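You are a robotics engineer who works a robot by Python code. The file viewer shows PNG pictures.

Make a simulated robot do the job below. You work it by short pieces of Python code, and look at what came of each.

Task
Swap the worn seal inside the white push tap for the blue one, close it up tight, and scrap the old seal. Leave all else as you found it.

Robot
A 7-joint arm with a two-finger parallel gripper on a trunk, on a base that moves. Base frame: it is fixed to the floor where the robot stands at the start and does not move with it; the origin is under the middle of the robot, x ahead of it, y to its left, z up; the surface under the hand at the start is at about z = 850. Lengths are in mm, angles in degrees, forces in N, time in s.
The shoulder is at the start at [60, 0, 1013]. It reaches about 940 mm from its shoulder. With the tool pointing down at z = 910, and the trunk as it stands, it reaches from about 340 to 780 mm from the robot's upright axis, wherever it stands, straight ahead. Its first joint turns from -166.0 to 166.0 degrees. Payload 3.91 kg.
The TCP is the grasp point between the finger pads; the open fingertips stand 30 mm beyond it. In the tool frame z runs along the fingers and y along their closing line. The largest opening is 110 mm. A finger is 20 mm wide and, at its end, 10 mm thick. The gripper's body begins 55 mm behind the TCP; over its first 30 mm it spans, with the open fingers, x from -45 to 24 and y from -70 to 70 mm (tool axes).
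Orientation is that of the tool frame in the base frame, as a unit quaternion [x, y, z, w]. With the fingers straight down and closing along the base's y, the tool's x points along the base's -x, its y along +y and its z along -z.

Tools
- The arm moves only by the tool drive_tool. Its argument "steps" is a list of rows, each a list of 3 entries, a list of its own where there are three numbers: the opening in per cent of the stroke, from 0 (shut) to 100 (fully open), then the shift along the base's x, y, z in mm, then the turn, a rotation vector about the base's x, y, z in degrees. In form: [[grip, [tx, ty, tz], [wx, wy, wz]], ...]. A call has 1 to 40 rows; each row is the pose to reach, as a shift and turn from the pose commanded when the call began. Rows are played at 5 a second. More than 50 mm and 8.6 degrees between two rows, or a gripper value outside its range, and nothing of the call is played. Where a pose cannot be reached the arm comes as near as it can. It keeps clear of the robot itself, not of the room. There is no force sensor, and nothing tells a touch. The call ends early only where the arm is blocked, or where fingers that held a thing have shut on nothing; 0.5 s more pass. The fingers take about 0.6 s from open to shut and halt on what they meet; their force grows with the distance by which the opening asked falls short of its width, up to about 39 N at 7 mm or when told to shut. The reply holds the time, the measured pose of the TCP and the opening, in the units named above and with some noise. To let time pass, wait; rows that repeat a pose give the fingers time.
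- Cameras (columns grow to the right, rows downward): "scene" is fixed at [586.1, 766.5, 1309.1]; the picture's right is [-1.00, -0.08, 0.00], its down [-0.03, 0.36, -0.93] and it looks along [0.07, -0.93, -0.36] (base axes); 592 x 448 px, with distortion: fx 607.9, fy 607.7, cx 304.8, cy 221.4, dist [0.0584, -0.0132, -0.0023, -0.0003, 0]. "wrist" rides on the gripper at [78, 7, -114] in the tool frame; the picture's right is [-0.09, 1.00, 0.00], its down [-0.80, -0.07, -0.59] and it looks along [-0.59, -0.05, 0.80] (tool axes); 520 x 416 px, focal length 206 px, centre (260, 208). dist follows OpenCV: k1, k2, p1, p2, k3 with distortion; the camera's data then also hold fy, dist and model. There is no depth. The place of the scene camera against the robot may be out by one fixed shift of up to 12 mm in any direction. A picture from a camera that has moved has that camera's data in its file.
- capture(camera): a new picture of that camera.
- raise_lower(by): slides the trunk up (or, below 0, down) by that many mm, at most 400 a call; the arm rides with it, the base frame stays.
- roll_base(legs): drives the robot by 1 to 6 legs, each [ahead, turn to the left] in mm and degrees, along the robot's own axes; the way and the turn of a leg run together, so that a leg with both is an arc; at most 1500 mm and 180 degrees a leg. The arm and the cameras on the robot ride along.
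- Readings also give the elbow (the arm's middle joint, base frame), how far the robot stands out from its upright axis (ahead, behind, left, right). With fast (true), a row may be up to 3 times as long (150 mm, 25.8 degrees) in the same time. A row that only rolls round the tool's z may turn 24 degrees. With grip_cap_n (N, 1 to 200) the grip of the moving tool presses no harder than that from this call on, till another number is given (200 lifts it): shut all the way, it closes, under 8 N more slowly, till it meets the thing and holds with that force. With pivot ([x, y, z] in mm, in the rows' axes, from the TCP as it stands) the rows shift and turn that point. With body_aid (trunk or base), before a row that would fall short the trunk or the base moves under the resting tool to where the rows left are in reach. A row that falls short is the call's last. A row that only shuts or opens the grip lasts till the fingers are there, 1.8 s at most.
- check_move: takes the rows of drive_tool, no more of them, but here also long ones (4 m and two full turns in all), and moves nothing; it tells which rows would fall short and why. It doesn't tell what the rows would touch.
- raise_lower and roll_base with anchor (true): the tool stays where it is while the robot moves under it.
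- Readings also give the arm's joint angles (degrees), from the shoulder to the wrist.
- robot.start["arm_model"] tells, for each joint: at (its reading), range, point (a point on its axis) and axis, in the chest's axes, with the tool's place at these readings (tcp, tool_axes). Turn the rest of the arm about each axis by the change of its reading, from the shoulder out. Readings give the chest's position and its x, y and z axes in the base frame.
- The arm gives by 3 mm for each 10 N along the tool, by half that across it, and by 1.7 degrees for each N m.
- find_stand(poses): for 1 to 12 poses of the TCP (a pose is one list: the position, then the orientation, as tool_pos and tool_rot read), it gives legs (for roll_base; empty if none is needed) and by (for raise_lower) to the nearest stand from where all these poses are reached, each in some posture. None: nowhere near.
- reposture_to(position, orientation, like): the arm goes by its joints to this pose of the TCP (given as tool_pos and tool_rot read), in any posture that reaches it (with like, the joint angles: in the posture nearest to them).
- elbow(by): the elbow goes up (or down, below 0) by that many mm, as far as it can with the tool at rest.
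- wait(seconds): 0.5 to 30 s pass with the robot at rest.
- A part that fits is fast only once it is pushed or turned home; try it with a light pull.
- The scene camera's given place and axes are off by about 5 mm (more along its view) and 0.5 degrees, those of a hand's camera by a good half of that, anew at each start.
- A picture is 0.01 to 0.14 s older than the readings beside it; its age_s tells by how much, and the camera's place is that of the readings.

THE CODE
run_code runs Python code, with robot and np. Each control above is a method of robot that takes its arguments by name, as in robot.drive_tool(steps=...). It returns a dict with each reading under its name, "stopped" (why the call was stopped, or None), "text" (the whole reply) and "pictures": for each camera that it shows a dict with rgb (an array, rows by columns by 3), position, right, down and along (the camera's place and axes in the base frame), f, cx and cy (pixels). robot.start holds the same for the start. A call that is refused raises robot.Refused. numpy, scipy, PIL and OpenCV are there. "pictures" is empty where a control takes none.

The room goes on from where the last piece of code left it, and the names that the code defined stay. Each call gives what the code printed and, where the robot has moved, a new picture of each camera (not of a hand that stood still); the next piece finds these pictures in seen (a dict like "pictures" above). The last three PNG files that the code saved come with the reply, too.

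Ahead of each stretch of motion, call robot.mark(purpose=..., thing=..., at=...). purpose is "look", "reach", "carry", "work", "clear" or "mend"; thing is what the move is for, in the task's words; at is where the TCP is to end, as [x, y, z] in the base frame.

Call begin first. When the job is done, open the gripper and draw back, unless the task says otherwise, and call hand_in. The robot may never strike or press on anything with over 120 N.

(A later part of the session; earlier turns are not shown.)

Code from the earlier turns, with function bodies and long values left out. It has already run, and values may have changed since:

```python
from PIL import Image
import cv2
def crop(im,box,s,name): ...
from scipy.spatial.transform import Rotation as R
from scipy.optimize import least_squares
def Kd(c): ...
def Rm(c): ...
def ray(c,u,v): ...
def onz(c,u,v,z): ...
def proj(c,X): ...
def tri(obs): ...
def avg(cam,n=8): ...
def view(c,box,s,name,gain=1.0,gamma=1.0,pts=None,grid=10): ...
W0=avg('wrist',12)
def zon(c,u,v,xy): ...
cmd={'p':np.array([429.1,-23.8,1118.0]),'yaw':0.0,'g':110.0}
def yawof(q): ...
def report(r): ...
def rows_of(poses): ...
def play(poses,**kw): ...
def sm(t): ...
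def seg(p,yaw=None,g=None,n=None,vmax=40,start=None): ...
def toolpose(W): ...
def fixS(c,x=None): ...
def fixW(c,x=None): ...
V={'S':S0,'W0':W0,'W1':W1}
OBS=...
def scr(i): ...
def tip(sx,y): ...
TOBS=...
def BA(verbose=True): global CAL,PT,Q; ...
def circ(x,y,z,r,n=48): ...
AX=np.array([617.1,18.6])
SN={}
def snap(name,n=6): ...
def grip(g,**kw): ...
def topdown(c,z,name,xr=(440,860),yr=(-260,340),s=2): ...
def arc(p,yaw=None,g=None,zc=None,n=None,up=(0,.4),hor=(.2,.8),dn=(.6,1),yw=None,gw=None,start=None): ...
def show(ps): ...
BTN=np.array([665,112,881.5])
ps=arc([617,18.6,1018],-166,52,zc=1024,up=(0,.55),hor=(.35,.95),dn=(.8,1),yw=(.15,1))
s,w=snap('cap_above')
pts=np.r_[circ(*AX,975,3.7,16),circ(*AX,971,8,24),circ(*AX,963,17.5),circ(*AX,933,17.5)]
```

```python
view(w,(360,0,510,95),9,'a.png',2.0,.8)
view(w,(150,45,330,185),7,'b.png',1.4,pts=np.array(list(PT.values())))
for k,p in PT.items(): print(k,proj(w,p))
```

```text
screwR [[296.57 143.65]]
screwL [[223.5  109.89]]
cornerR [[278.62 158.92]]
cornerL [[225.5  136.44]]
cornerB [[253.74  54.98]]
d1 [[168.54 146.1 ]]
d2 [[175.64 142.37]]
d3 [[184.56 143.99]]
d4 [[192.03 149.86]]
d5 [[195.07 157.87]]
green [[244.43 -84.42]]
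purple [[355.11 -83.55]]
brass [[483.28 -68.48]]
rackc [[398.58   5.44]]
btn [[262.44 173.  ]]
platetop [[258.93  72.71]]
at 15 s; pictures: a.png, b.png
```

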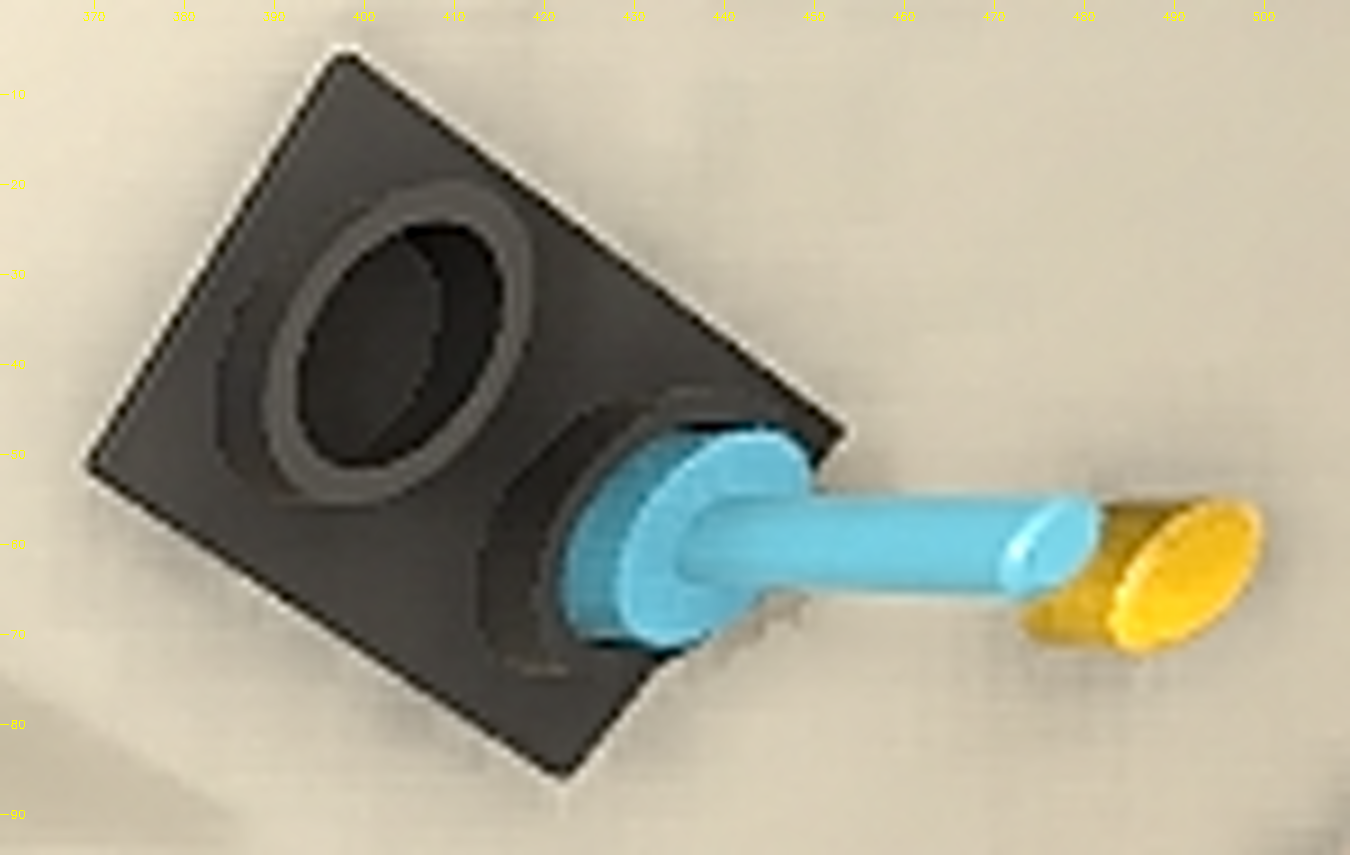

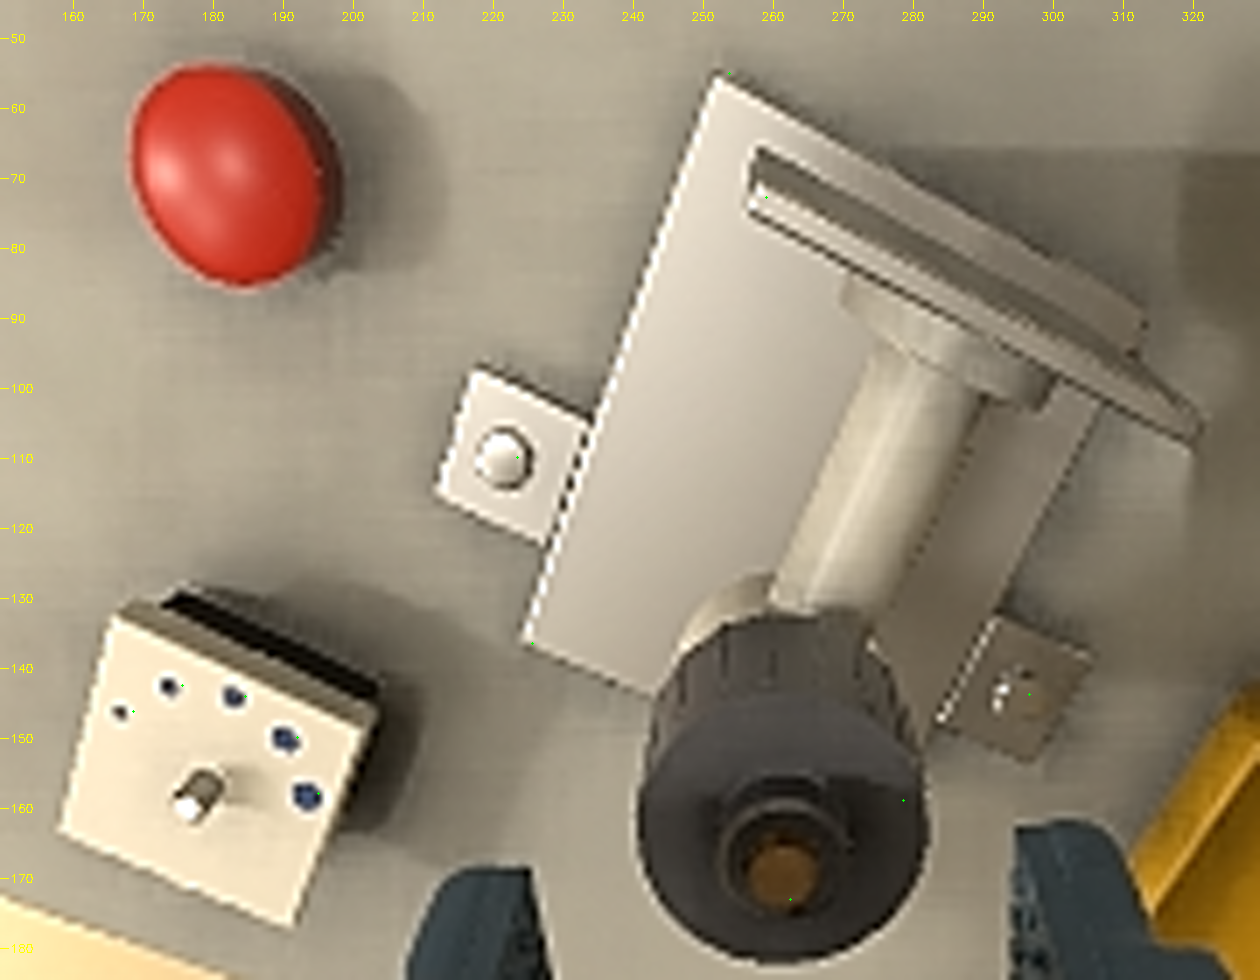

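```python
from scipy import ndimage as ndi
def blob(c,uv,fn,rad=7):
    im=c['rgb'].astype(float);u,v=int(round(uv[0])),int(round(uv[1]))
    if not(rad<=u<im.shape[1]-rad and rad<=v<im.shape[0]-rad): return None
    sub=fn(im[v-rad:v+rad+1,u-rad:u+rad+1]);
    cen=sub[rad-3:rad+4,rad-3:rad+4];pk=np.unravel_index(cen.argmax(),cen.shape);bg=np.percentile(sub,30)
    th=(cen.max()+bg)/2
    L,n=ndi.label(sub>th);m=L==L[pk[0]+rad-3,pk[1]+rad-3]
    if m[0].any() or m[-1].any() or m[:,0].any() or m[:,-1].any() or cen.max()-bg<25: return None
    m2=ndi.binary_dilation(m);wt=np.clip((sub-bg)/(cen.max()-bg),0,.8)*m2
    y,x=ndi.center_of_mass(wt);return (u-rad+x,v-rad+y)
dark=lambda s:255-s.mean(2); bright=lambda s:s.mean(2)
def autoobs(key):
    w=fixW(V[key])
    for n in ['d1','d2','d3','d4','d5','green']:
        uv=proj(w,PT[n])[0]
        if uv[1]>228: continue
        b=blob(w,uv,bright if n=='green' else dark,14 if n=='green' else 7)
        if b is not None and np.hypot(*(np.array(b)-uv))<4: OBS[n][key]=b
V['up']=SN['btn_up'][1];V['dn']=SN['btn_down'][1];V['ca']=SN['cap_above'][1];V['bg']=SN['btn_grip'][1]
for k in ['up','dn','ca','bg']: autoobs(k)
OBS['screwL']['ca']=(221.6,110);OBS['cornerL']['ca']=(223.8,136.3);OBS['cornerB']['ca']=(251.8,55);OBS['rackc']['ca']=(397.6,4.8);OBS['rackc']['up']=(348.8,189);OBS['screwR']['ca']=(294.9,143.7)
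OBS['cornerR']['up']=(235.7,149.2)
OBS['rack2']={'S':(267.2,299.5),'ca':(368.8,51.4),'up':(324.8,185.2)}
OBS['sock']={'S':(259.5,285),'ca':(404,38.2),'up':(334.9,201.3)}
OBS['bluetop']={'S':(268.9,244.0),'ca':(476.2,60.2)}
OBS['bluehead']={'S':(269.6,270.2),'ca':(439,59.4),'up':(326.8,223.6)}
OBS['stem']={'S':(326.35,255.1),'ca':(261.3,169.8)}
OBS['btn2']={'S':(282.4,366.2),'ca':(181.8,69.6),'dn':(260.7,186.6)}
OBS['btn']['bg']=(260.7,186.4)
def posefix(c,d):
    c=dict(c);p,Rt=toolpose(c);dR=R.from_rotvec(np.radians(d[3:])).as_matrix()
    c['position']=p+d[:3]+dR@(np.array(c['position'])-p)
    for k in ['right','down','along']: c[k]=dR@np.array(c[k])
    return c
for key,nm in [('up','btn_up'),('dn','btn_down'),('bg','btn_grip')]:
    s_=fixS(SN[nm][0]);w_=fixW(V[key])
    for i in range(4):
        uv=proj(s_,w_['tcp']+w_['Rt']@scr(i)(Q))[0];b=blob(s_,uv,dark,4)
        if b: TOBS.append(('S',key,scr(i),b,.3));print(key,i,np.array(b)-uv)
def BA(verbose=True):
    global CAL,PT,Q,DP
    names=list(OBS);ws=[k for k in V if k!='S']
    X0=[tri([((fixS if k=='S' else fixW)(V[k]),*uv) for k,uv in OBS[n].items()])[0] for n in names]
    q0=np.array([24,-65,46,25,30,10.]);nw=len(ws)
    x0=np.r_[CAL,Q,np.zeros(6*nw),np.ravel(X0)]
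    def res(x,pr=False):
        D=x[18:18+6*nw].reshape(-1,6)
        C={k:fixW(posefix(V[k],d),x) for k,d in zip(ws,D)};C['S']=fixS(V['S'],x)
        q=x[12:18];X=x[18+6*nw:].reshape(-1,3);o=[]
        for n,p in zip(names,X):
            es=[proj(C[k],p)[0]-uv for k,uv in OBS[n].items()]
            o+=[e/.3 for e in es]
            if pr: print(n,p,'max res',np.abs(es).max().round(2),len(es))
        for k,w,fn,uv,s in TOBS:
            e=proj(C[k],C[w]['tcp']+C[w]['Rt']@fn(q))[0]-uv;o.append(e/s)
        o.append(x[:12]/np.array([10,10,10,.5,.5,.5,3,3,3,.4,.4,.4]))
        o.append((q-q0)/np.array([1.5,10,10,10,.7,.4]))
        o.append((D/np.array([.8,.8,.8,.2,.2,.2])).ravel())
        return np.concatenate(o)
    s=least_squares(res,x0,loss='soft_l1',f_scale=2)
    CAL=s.x[:12];Q=s.x[12:18];PT=dict(zip(names,s.x[18+6*nw:].reshape(-1,3)));DP=dict(zip(ws,s.x[18:18+6*nw].reshape(-1,6)))
    if verbose: res(s.x,True)
    print('CAL',CAL,'Q',Q,'cost',s.cost)
    for k in ws: print(k,DP[k],'true tcp',toolpose(posefix(V[k],DP[k]))[0],np.degrees(toolpose(posefix(V[k],DP[k]))[1][:2,2]))
BA()
```

```text
up 0 [-0.44 -0.77]
up 1 [-0.43 -0.71]
up 2 [-0.29 -0.76]
up 3 [-0.28 -0.85]
dn 0 [0.08 0.09]
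dn 1 [-0.    0.19]
dn 2 [0.27 0.41]
dn 3 [0.21 0.31]
bg 0 [0.14 0.52]
bg 1 [0.26 0.86]
bg 2 [0.41 0.82]
bg 3 [0.57 0.77]
screwR [603.56 -31.44 851.39] max res 0.18 3
screwL [630.2   69.07 852.01] max res 0.3 4
cornerR [577.8  -11.99 851.35] max res 0.39 4
cornerL [597.91  64.6  851.33] max res 0.56 4
cornerB [690.28  39.83 852.03] max res 0.32 3
d1 [584.56 129.67 880.27] max res 0.15 5
d2 [590.49 120.84 880.02] max res 0.15 6
d3 [590.33 110.13 880.16] max res 0.1 7
d4 [584.09 101.48 880.1 ] max res 0.13 7
d5 [573.99  97.97 880.17] max res 0.16 6
green [773.96  58.65 869.75] max res 0.15 4
purple [794.3  -29.43 851.4 ] max res 0.08 2
brass [ 801.17 -134.2   860.38] max res 0.04 2
rackc [752.47 -95.68 848.85] max res 0.3 4
btn [617.08  19.49 980.57] max res 0.17 3
platetop [680.51  32.42 937.08] max res 0.02 2
rack2 [713.36 -84.99 849.25] max res 0.51 3
sock [ 728.39 -109.8   861.46] max res 0.05 3
bluetop [ 717.56 -150.    915.37] max res 0.03 2
bluehead [ 717.87 -152.28  867.5 ] max res 0.17 3
stem [617.23  19.12 975.28] max res 0.17 2
btn2 [665.84 111.48 864.46] max res 0.22 3
CAL [ -1.01 -21.29  -4.51  -0.09   0.2   -0.16  -2.53  -1.56   1.38   0.13
  -0.22   0.04] Q [ 23.24 -63.27  45.83  25.17  29.9   10.09] cost 28.28355078620738
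W0 [ 0.44  0.41 -0.21  0.09 -0.02  0.13] true tcp [ 429.54  -23.39 1116.79] [0.02 0.09]
W1 [-0.02  0.08  0.17  0.09  0.08 -0.01] true tcp [ 620.32   18.5  1047.55] [-0.17  0.04]
up [ 0.49 -0.14  1.09  0.01  0.03  0.03] true tcp [ 616.05   19.2  1029.48] [-0.23 -0.03]
dn [-0.32  0.1   0.24 -0.1   0.01 -0.08] true tcp [665.83 112.52 881.55] [ 0.11 -0.19]
ca [-0.29 -0.97 -0.6  -0.11 -0.02 -0.01] true tcp [ 616.59   19.88 1016.66] [ 0.09 -0.35]
bg [-0.27  0.5  -0.53  0.   -0.09 -0.07] true tcp [617.17  19.76 996.89] [-0.32 -0.12]
at 15 s; pictures: none, as the robot has not moved
```

```python
AX=np.array([617.15,19.2]);CX=np.array([617.5,18.3])
robot.mark(purpose='reach',thing='grey screw cap of the tap',at=[*CX,973])
play(seg([*CX,973],g=48,n=5))
s,w=snap('cap_pre')
grip(0)
s,w=snap('cap_grip')
view(w,(215,135,305,230),8,'a.png',2.0,.8)
def roll(yaw,dz=0,step=18):
    y0=cmd['yaw'];p0=cmd['p'].copy();D=yaw-y0
    n=int(np.ceil(abs(D)/step))+1
    wts=np.ones(n);wts[0]=wts[-1]=.5;f=np.cumsum(wts)/wts.sum()
    return [(p0+[0,0,dz*t],y0+D*t,cmd['g']) for t in f]
robot.mark(purpose='work',thing='grey screw cap of the tap',at=[*CX,976])
ps=roll(90,2.0)
print(robot.check_move(steps=rows_of(ps))['text'])
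try: play(ps)
except robot.Refused as e:
    print('refused',e); play(roll(90,0))
s,w=snap('cap_256')
pts=np.r_[circ(*AX,975.3,3.7,16),circ(*AX,971,8,24),circ(*AX,963,17.5),circ(*AX,933,17.5)]
view(s,(290,225,365,315),10,'b.png',1.5,pts=pts)
view(w,(215,135,305,230),8,'c.png',2.0,.8)
```

```text
t 16.2 stopped None pos [617.2, 18.3, 971.7] yaw -165.8 tilt [0.09 0.24] open 47.6 | cmd [617.5  18.3 973. ] -166.0 48.0 | J [-18.1, 33.8, -23.8, 87.2, 14.5, 62.0, 156.9]
cap_pre tcp from cam [617.17  19.28 971.41] err [-0.33  0.98 -1.59] tool z [-0.04 -0.23]
t 16.8 stopped None pos [617.2, 18.3, 972.0] yaw -165.7 tilt [-0.01  0.11] open 34.9 | cmd [617.5  18.3 973. ] -166.0 0.0 | J [-18.0, 33.8, -23.8, 87.2, 14.6, 62.1, 156.8]
cap_grip tcp from cam [617.05  19.27 971.4 ] err [-0.45  0.97 -1.6 ] tool z [ 0.09 -0.11]
would fall short: row 12, 13, 14, 15, 16 (row 12: joint 7 at its end (1 is at the shoulder); short by 0.0 mm and 111.0 degrees; another posture of the arm reaches the last pose; with body_aid the robot looks for a place from which the rows are in reach)
t 20.4 stopped None pos [616.6, 17.9, 973.6] yaw 90.2 tilt [-0.  0.] open 34.9 | cmd [617.5  18.3 975. ] 90.0 0.0 | J [19.9, 35.6, 32.5, 87.0, -20.5, 63.5, -73.2]
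cap_256 tcp from cam [616.87  18.79 973.5 ] err [-0.63  0.49 -1.5 ] tool z [-0.06 -0.07]
at 20 s; pictures: scene, wrist, a.png, b.png, c.png
```

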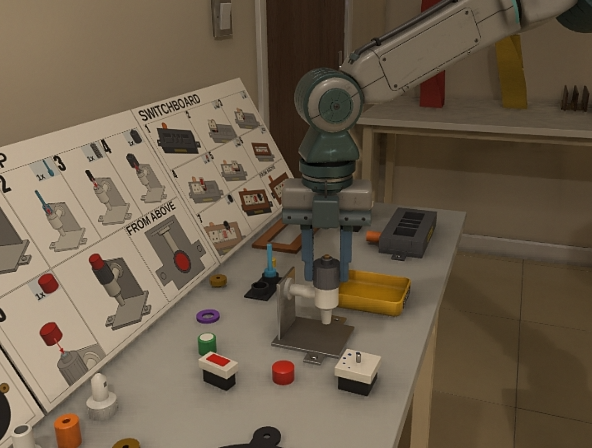

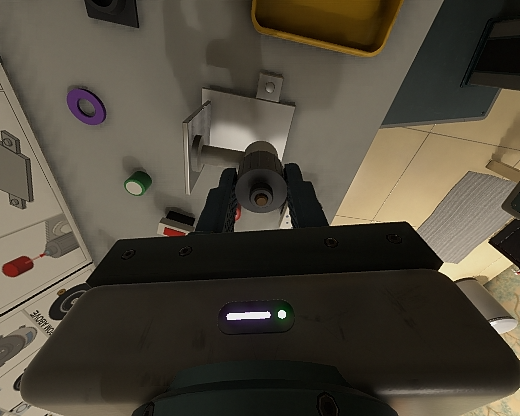

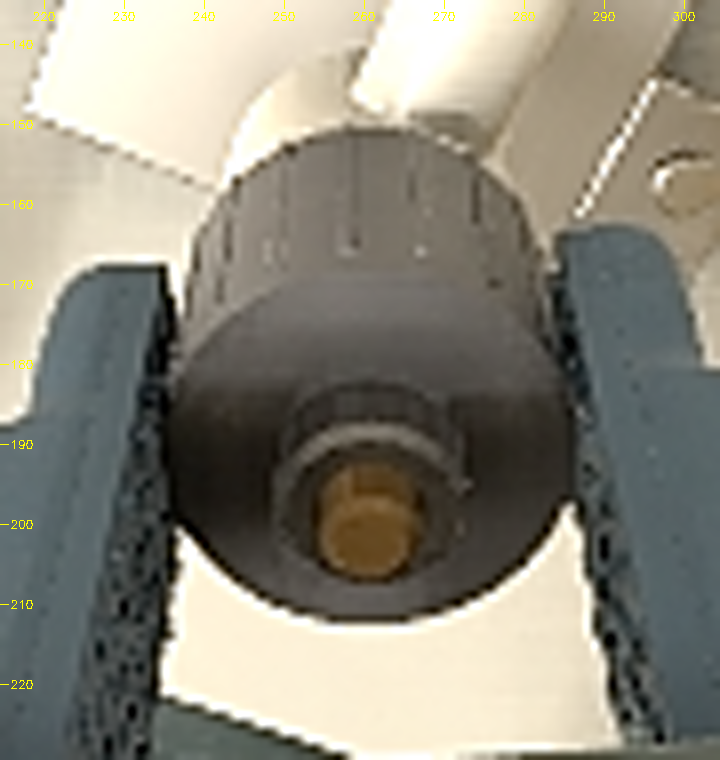

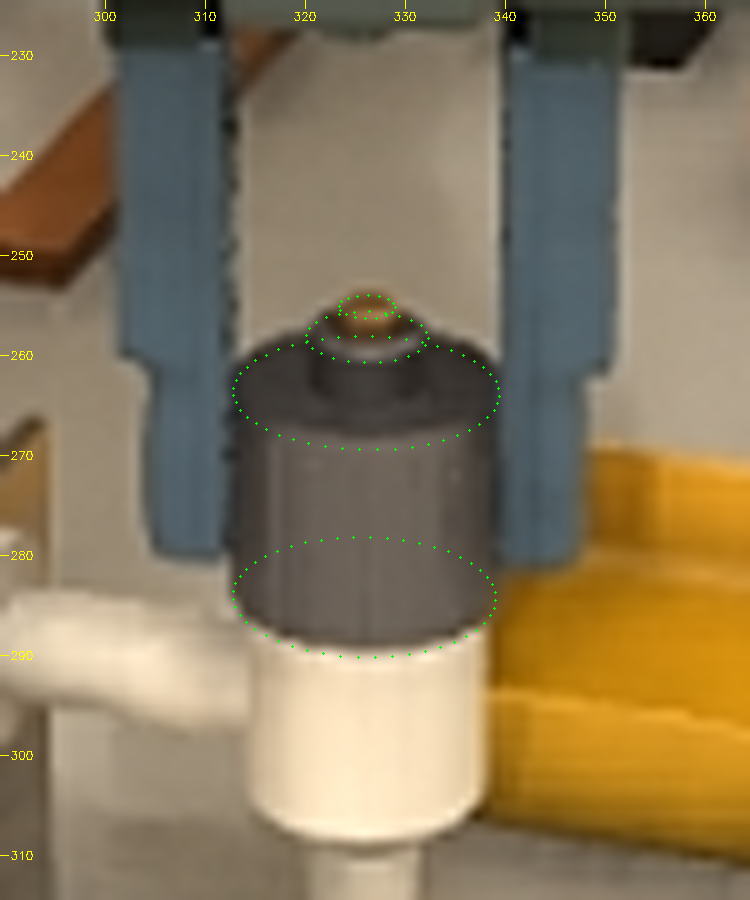

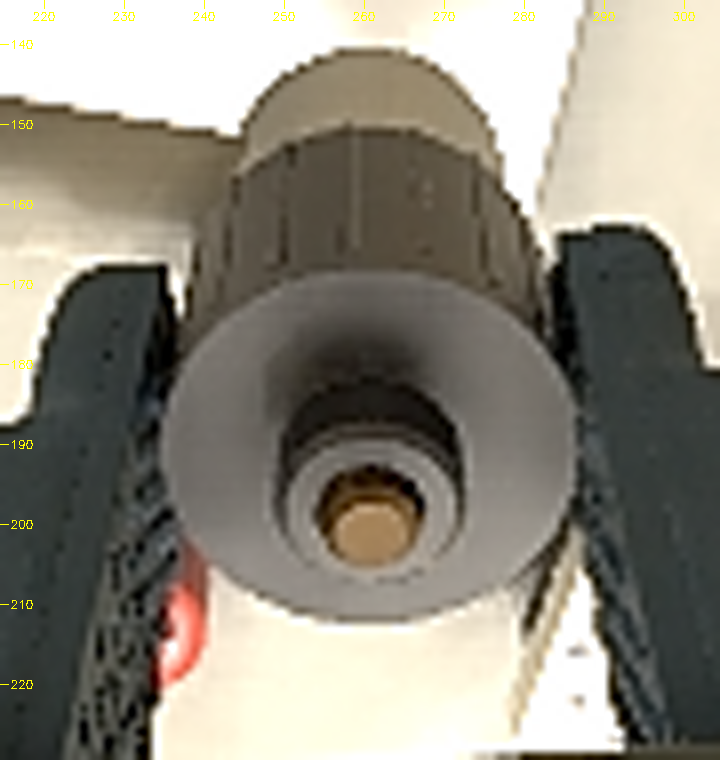

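```python
robot.mark(purpose='work',thing='grey screw cap of the tap',at=[*CX,978.5])
ps=roll(180,3.5)
print(robot.check_move(steps=rows_of(ps))['text'])
try: play(ps)
except robot.Refused as e:
    print('refused',e); play(roll(180,3.5,8.4))
s,w=snap('cap_346')
view(s,(290,225,365,315),10,'b.png',1.5,pts=pts)
view(w,(215,135,305,230),8,'c.png',2.0,.8)
```

```text
every row is in reach
t 21.9 stopped None pos [616.4, 17.7, 974.1] yaw -180.0 tilt [0.11 0.  ] open 34.9 | cmd [617.5  18.3 978.5] 180.0 0.0 | J [31.6, 42.2, 52.9, 87.1, -35.2, 68.6, -152.7]
cap_346 tcp from cam [616.77  21.03 974.15] err [-0.73  2.73 -4.35] tool z [ 0.02 -0.13]
at 22 s; pictures: scene, wrist, b.png, c.png
```

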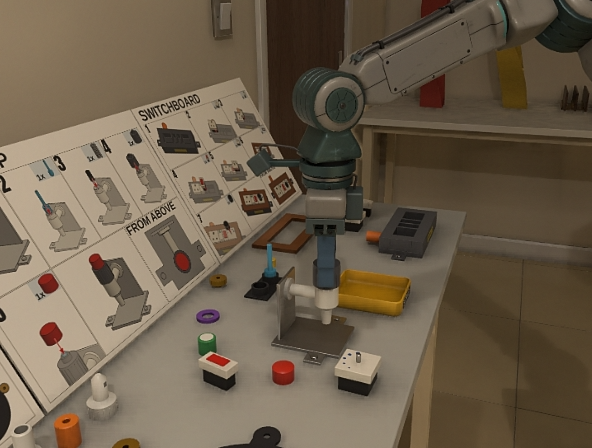

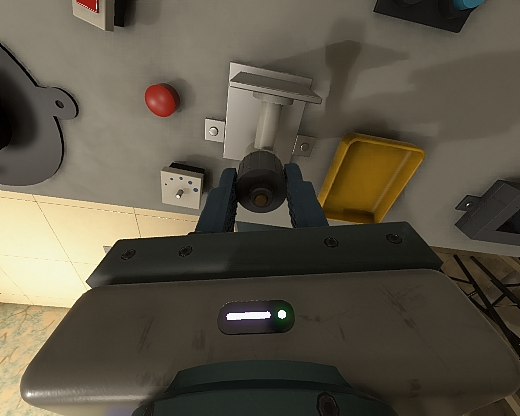

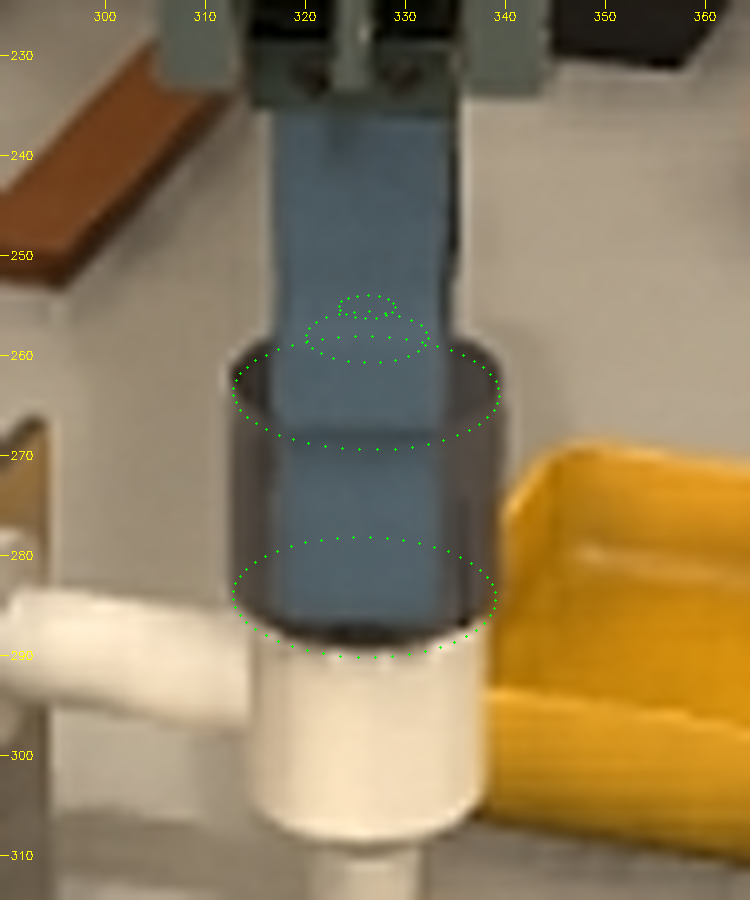

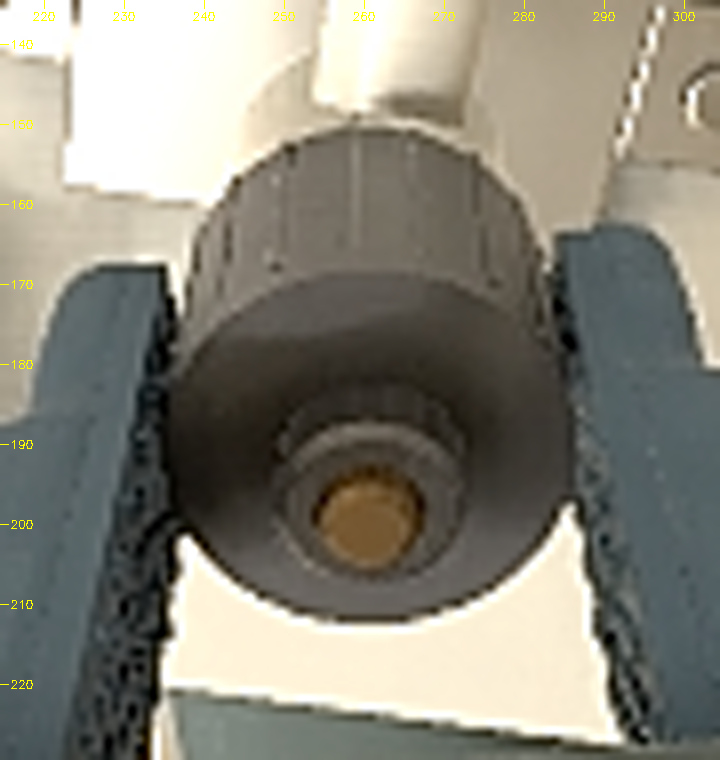

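```python
robot.mark(purpose='reach',thing='grey screw cap of the tap',at=[*CX,975.5])
play([(np.array([*CX,975.7]),180,0),(np.array([*CX,975.7]),180,46)])
play(roll(-90,0,22))
grip(0)
s,w=snap('cap_grip2')
view(w,(215,135,305,230),8,'a.png',2.0,.8)
z0=w['tcp'][2];e0=z0-cmd['p'][2]
robot.mark(purpose='work',thing='grey screw cap of the tap',at=[*CX,979])
play(roll(20,3.2))
s,w=snap('cap_456')
print('rise',w['tcp'][2]-z0)
view(s,(290,225,365,315),10,'b.png',1.5,pts=pts)
view(w,(215,135,305,230),8,'c.png',2.0,.8)
```

```text
t 22.6 stopped None pos [617.7, 18.2, 975.9] yaw -179.8 tilt [ 0. -0.] open 46.0 | cmd [617.5  18.3 975.7] 180.0 46.0 | J [31.5, 42.2, 52.9, 86.6, -35.2, 68.9, -153.0]
t 25.8 stopped None pos [616.9, 19.1, 976.4] yaw -90.3 tilt [0.08 0.08] open 46.0 | cmd [617.5  18.3 975.7] -90.0 46.0 | J [-7.6, 32.1, -8.1, 86.7, 4.8, 61.7, 88.7]
t 26.7 stopped None pos [616.8, 19.2, 976.1] yaw -90.2 tilt [0.24 0.08] open 34.7 | cmd [617.5  18.3 975.7] -90.0 0.0 | J [-7.5, 32.1, -8.1, 86.7, 4.7, 61.8, 88.5]
cap_grip2 tcp from cam [616.81  18.55 974.8 ] err [-0.69  0.25 -0.9 ] tool z [-0.32 -0.04]
t 28.7 stopped None pos [617.0, 16.9, 976.6] yaw 20.1 tilt [0.21 0.15] open 34.7 | cmd [617.5  18.3 978.9] 20.0 0.0 | J [9.9, 32.7, 17.3, 86.6, -10.7, 62.5, -10.5]
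cap_456 tcp from cam [616.34  18.88 975.96] err [-1.16  0.58 -2.94] tool z [-0.2  -0.24]
rise 1.1537288781056532
at 29 s; pictures: scene, wrist, a.png, b.png, c.png
```

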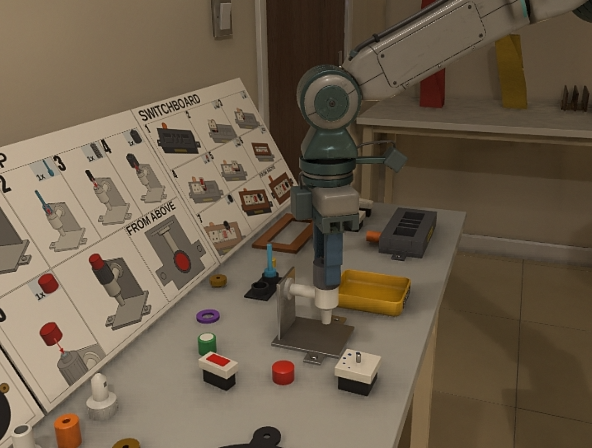

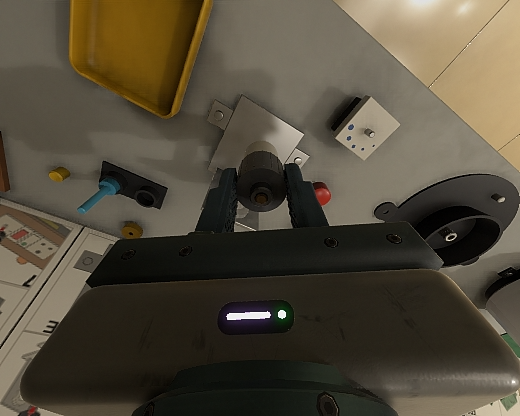

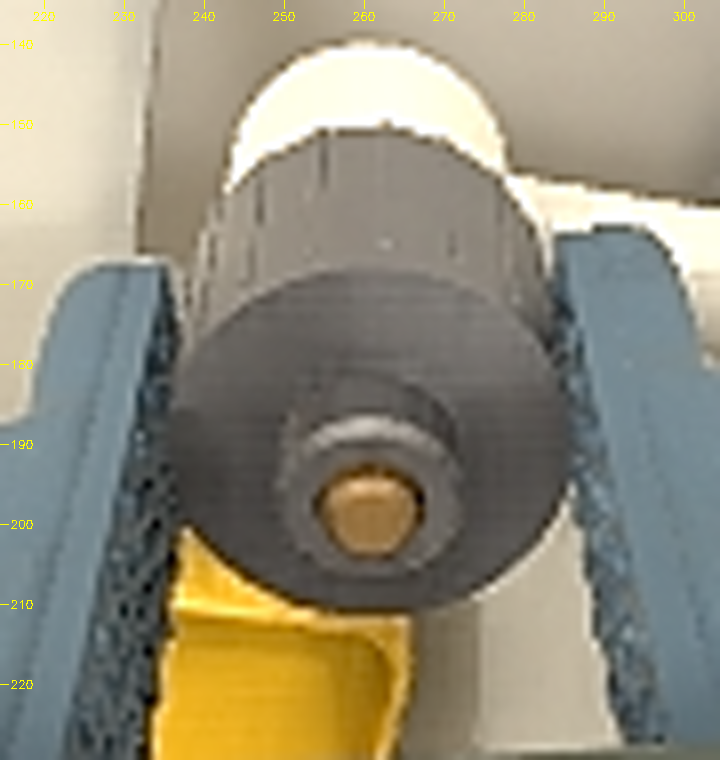

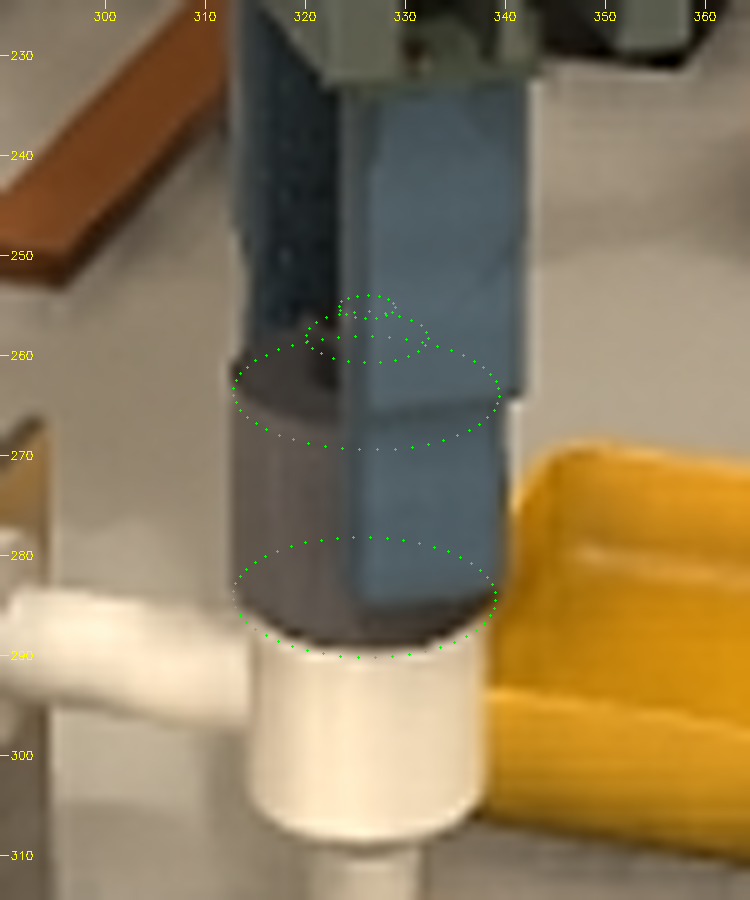

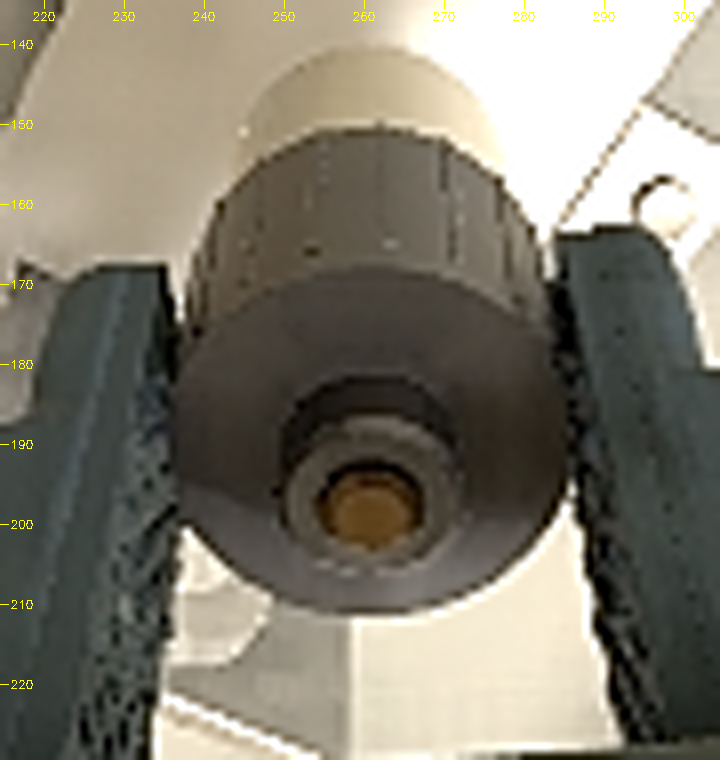

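```python
robot.mark(purpose='work',thing='grey screw cap of the tap',at=[*CX,980])
play(roll(115,1.0))
s,w=snap('cap_551')
print('rise',w['tcp'][2]-z0)
view(s,(290,225,365,315),10,'b.png',1.5,pts=pts)
view(w,(215,135,305,230),8,'c.png',2.0,.8)
```

```text
t 30.4 stopped None pos [616.9, 16.8, 977.7] yaw 115.4 tilt [-0.19  0.12] open 34.7 | cmd [617.5  18.3 979.9] 115.0 0.0 | J [23.0, 36.3, 37.5, 86.9, -23.8, 64.7, -96.1]
cap_551 tcp from cam [617.54  17.59 977.28] err [ 0.04 -0.71 -2.62] tool z [ 0.13 -0.28]
rise 2.476508003871004
at 30 s; pictures: scene, wrist, b.png, c.png
```

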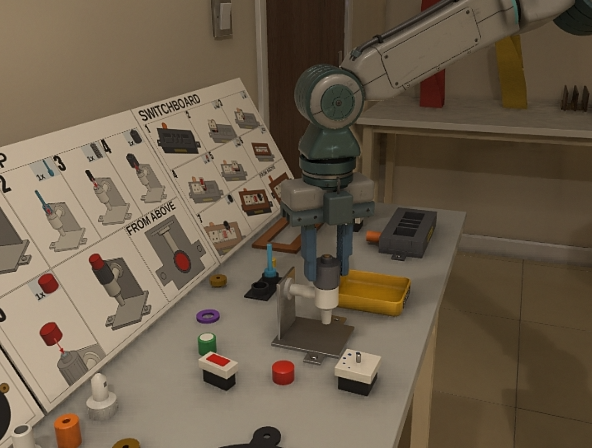

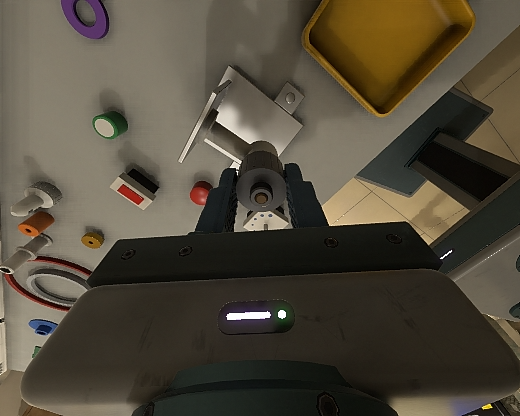

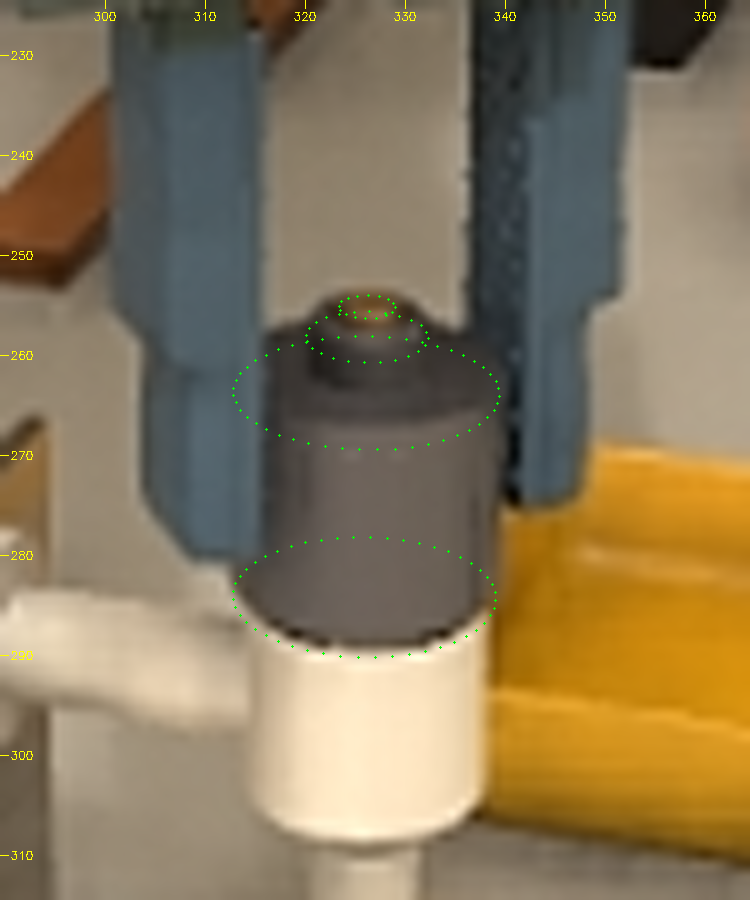

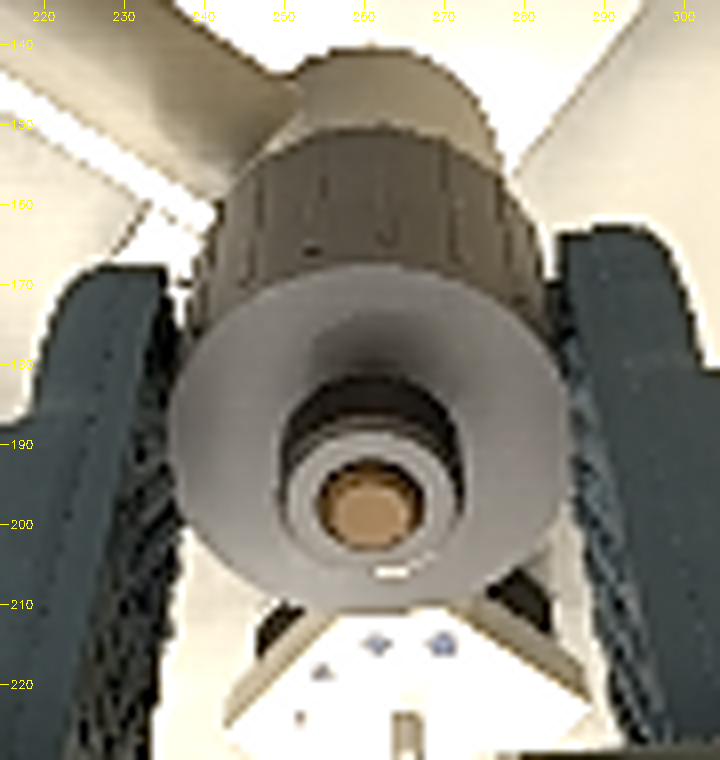

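```python
robot.mark(purpose='work',thing='grey screw cap of the tap',at=[*CX,982.4])
play(roll(180,2.5))
s,w=snap('cap_616')
print('rise',w['tcp'][2]-z0)
view(s,(290,225,365,315),10,'b.png',1.5,pts=pts)
view(w,(215,135,305,230),8,'c.png',2.0,.8)
```

```text
t 31.7 stopped None pos [617.3, 17.3, 978.1] yaw -179.9 tilt [-0.23 -0.  ] open 34.9 | cmd [617.5  18.3 982.4] 180.0 0.0 | J [31.7, 41.6, 52.8, 86.9, -34.7, 68.6, -153.2]
cap_616 tcp from cam [617.73  19.19 977.69] err [ 0.23  0.89 -4.71] tool z [ 0.22 -0.01]
rise 2.890382120496497
at 32 s; pictures: scene, wrist, b.png, c.png
```

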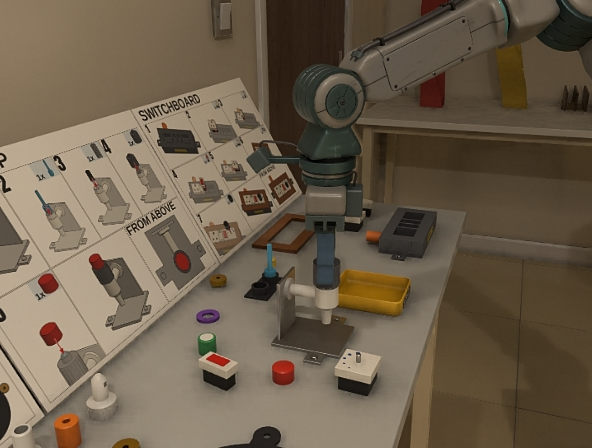

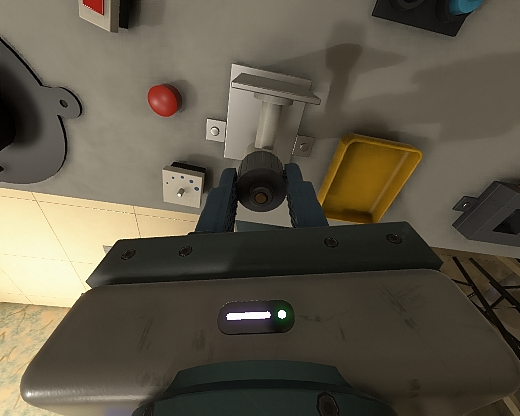

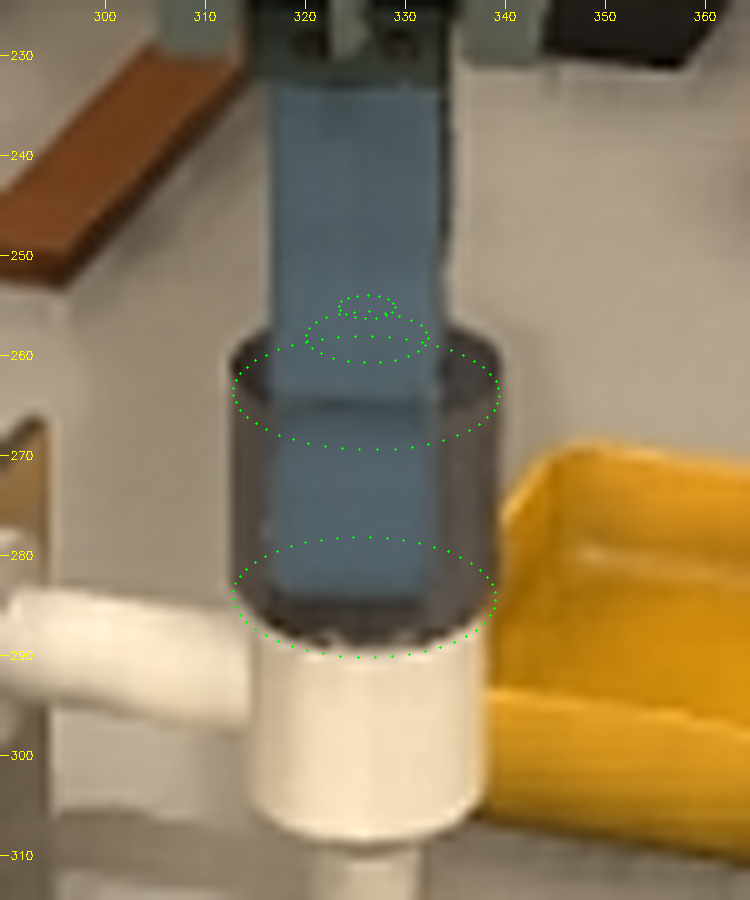

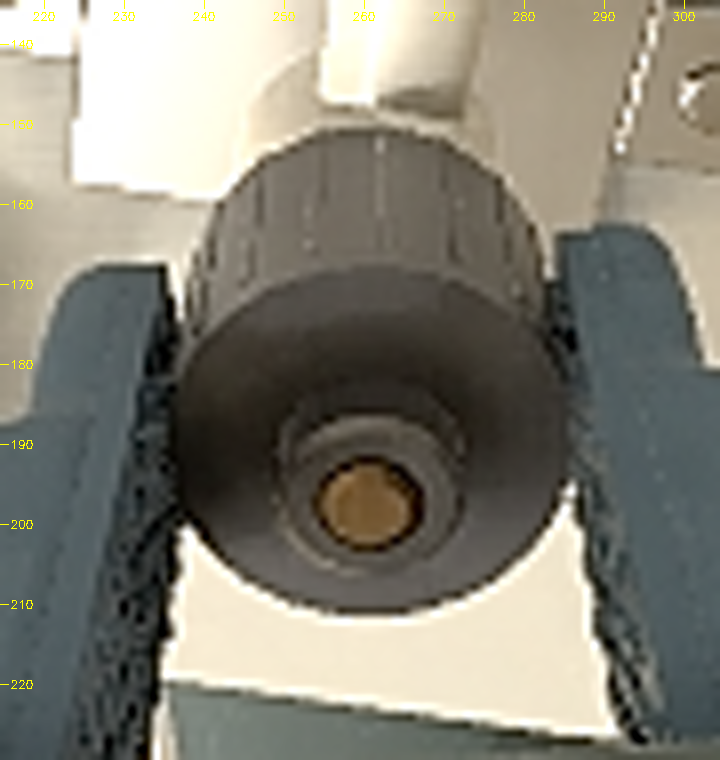

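```python
robot.mark(purpose='reach',thing='grey screw cap of the tap',at=[*CX,977.7])
play([(np.array([*CX,978.7]),180,0),(np.array([*CX,978.7]),180,46)])
play(roll(-90,-1.2,22))
grip(0)
s,w=snap('cap_grip3')
view(s,(290,225,365,315),10,'a.png',1.5,pts=pts)
z0=w['tcp'][2]
robot.mark(purpose='work',thing='grey screw cap of the tap',at=[*CX,982])
play(roll(30,4.2))
s,w=snap('cap_736')
print('rise',w['tcp'][2]-z0)
view(s,(290,225,365,315),10,'b.png',1.5,pts=pts)
view(w,(215,135,305,230),8,'c.png',2.0,.8)
```

```text
t 32.4 stopped None pos [616.8, 17.9, 979.8] yaw -179.9 tilt [-0.34 -0.  ] open 46.0 | cmd [617.5  18.3 978.7] 180.0 46.0 | J [31.6, 41.6, 52.8, 86.9, -34.7, 68.7, -153.1]
t 35.6 stopped None pos [617.5, 17.4, 978.5] yaw -90.3 tilt [ 0.16 -0.  ] open 46.0 | cmd [617.5  18.3 977.5] -90.0 46.0 | J [-7.2, 32.0, -7.8, 86.4, 4.8, 62.1, 88.4]
t 36.1 stopped None pos [617.3, 18.5, 978.2] yaw -90.3 tilt [ 0.32 -0.  ] open 34.8 | cmd [617.5  18.3 977.5] -90.0 0.0 | J [-7.2, 32.1, -7.9, 86.4, 4.8, 62.2, 88.5]
cap_grip3 tcp from cam [617.54  17.67 976.77] err [ 0.04 -0.63 -0.73] tool z [-0.41  0.07]
t 38.1 stopped None pos [616.7, 17.8, 978.0] yaw 29.9 tilt [0.19 0.17] open 34.8 | cmd [617.5  18.3 981.7] 30.0 0.0 | J [11.0, 32.9, 19.0, 86.6, -11.8, 62.7, -19.3]
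cap_736 tcp from cam [617.24  17.67 978.13] err [-0.26 -0.63 -3.57] tool z [-0.17 -0.28]
rise 1.3653905160670092
at 38 s; pictures: scene, wrist, a.png, b.png, c.png
```

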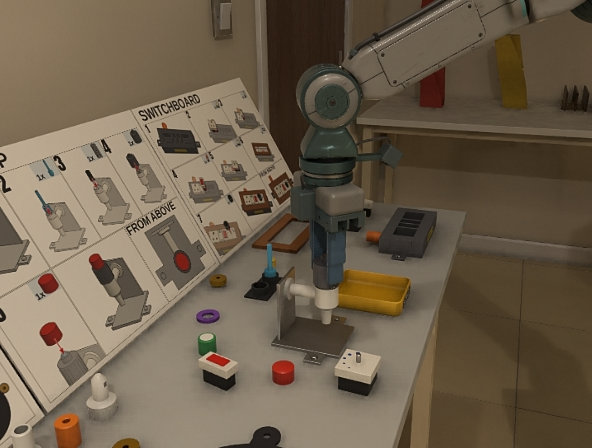

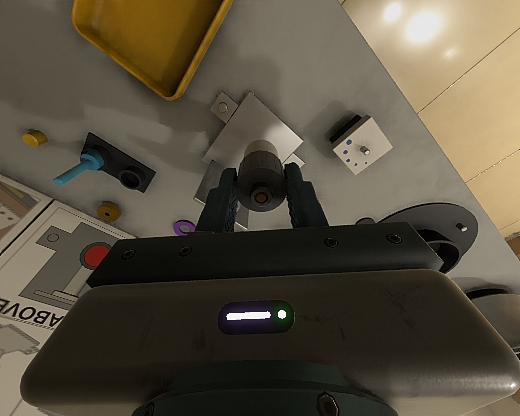

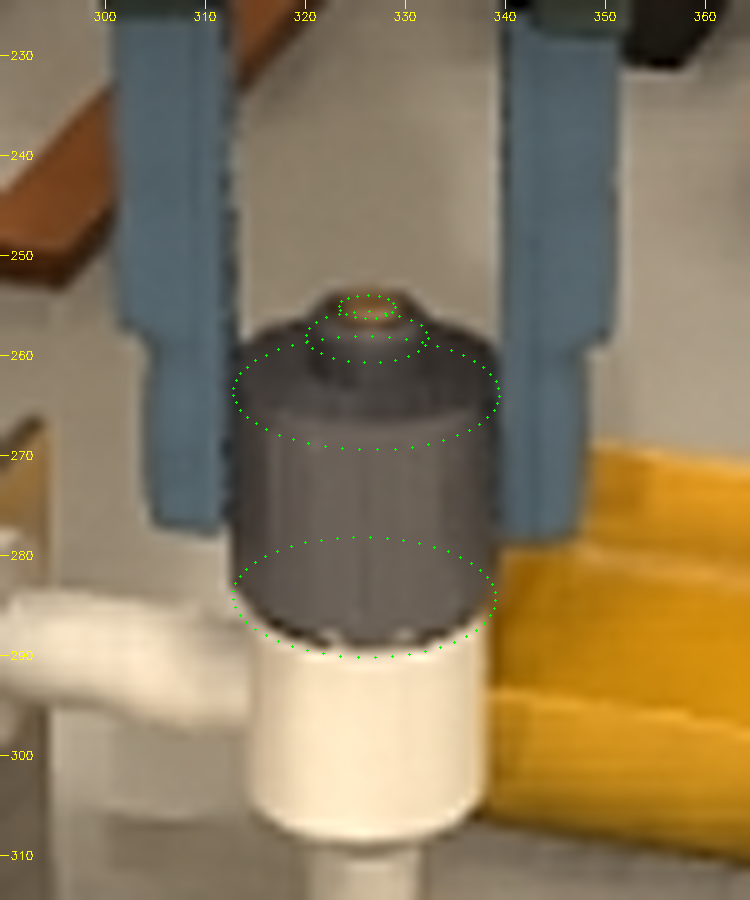

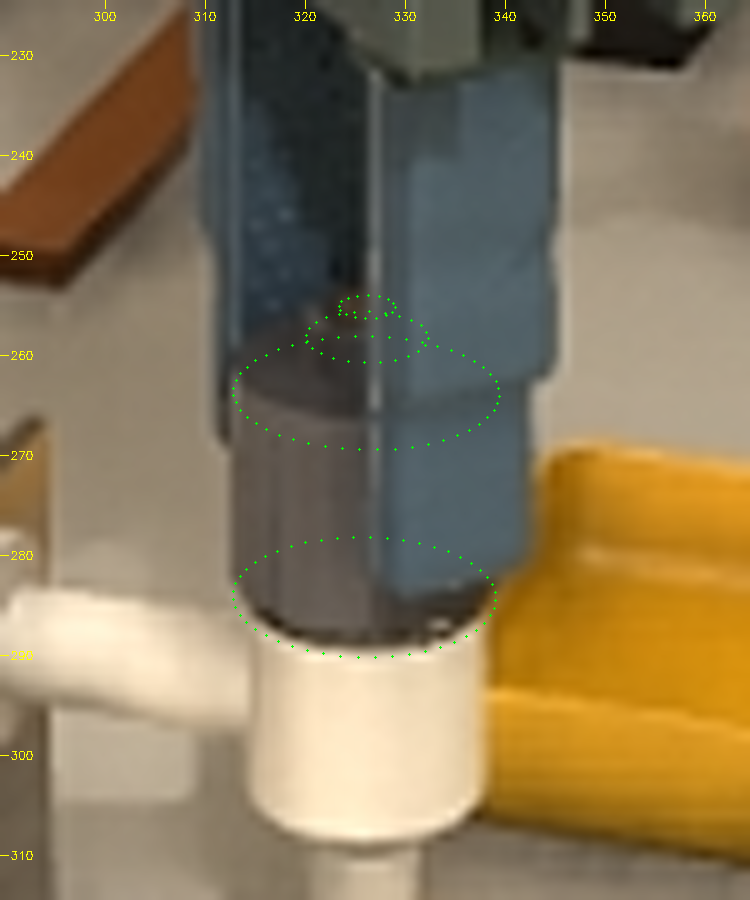

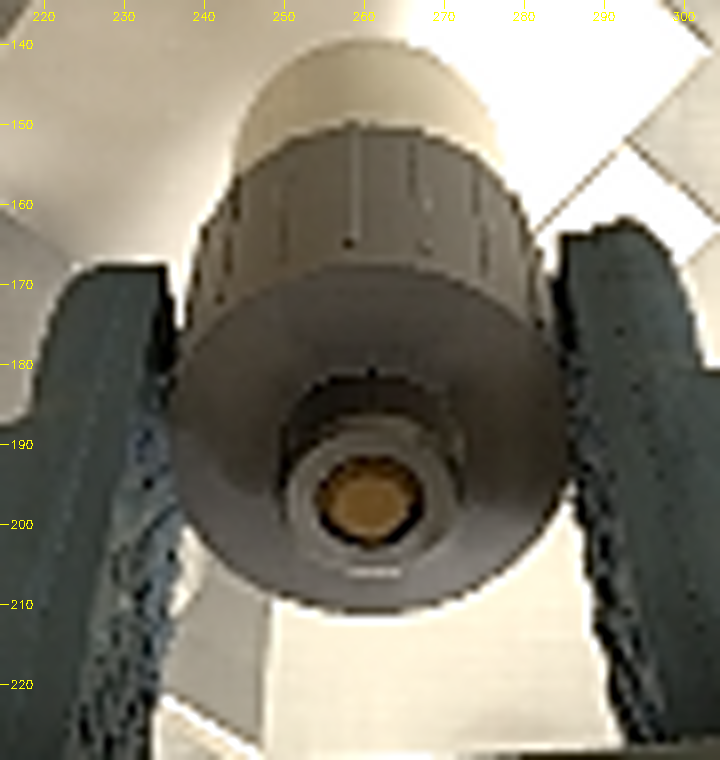

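```python
robot.mark(purpose='work',thing='grey screw cap of the tap',at=[*CX,982.5])
play(roll(115,.8))
s,w=snap('cap_821')
print('rise',w['tcp'][2]-z0)
if w['tcp'][2]-cmd['p'][2]<-2.6:
    play(roll(180,.6))
    s,w=snap('cap_886')
    print('rise',w['tcp'][2]-z0)
view(s,(290,225,365,315),10,'b.png',1.5,pts=pts)
view(w,(215,135,305,230),8,'c.png',2.0,.8)
```

```text
t 39.6 stopped None pos [617.0, 17.9, 978.2] yaw 115.2 tilt [ 0.25 -0.03] open 34.8 | cmd [617.5  18.3 982.5] 115.0 0.0 | J [22.7, 36.3, 37.1, 86.5, -23.3, 65.1, -96.1]
cap_821 tcp from cam [617.1   18.31 978.58] err [-0.4   0.01 -3.92] tool z [-0.2  -0.17]
rise 1.8120704290814729
t 41.1 stopped None pos [617.1, 18.2, 978.5] yaw -179.8 tilt [0.11 0.23] open 34.8 | cmd [617.5  18.3 983.1] 180.0 0.0 | J [31.4, 41.6, 52.5, 86.7, -34.6, 68.9, -153.5]
cap_886 tcp from cam [616.46  19.   979.45] err [-1.04  0.7  -3.65] tool z [-0.05 -0.16]
rise 2.6838486663527874
at 41 s; pictures: scene, wrist, b.png, c.png
```

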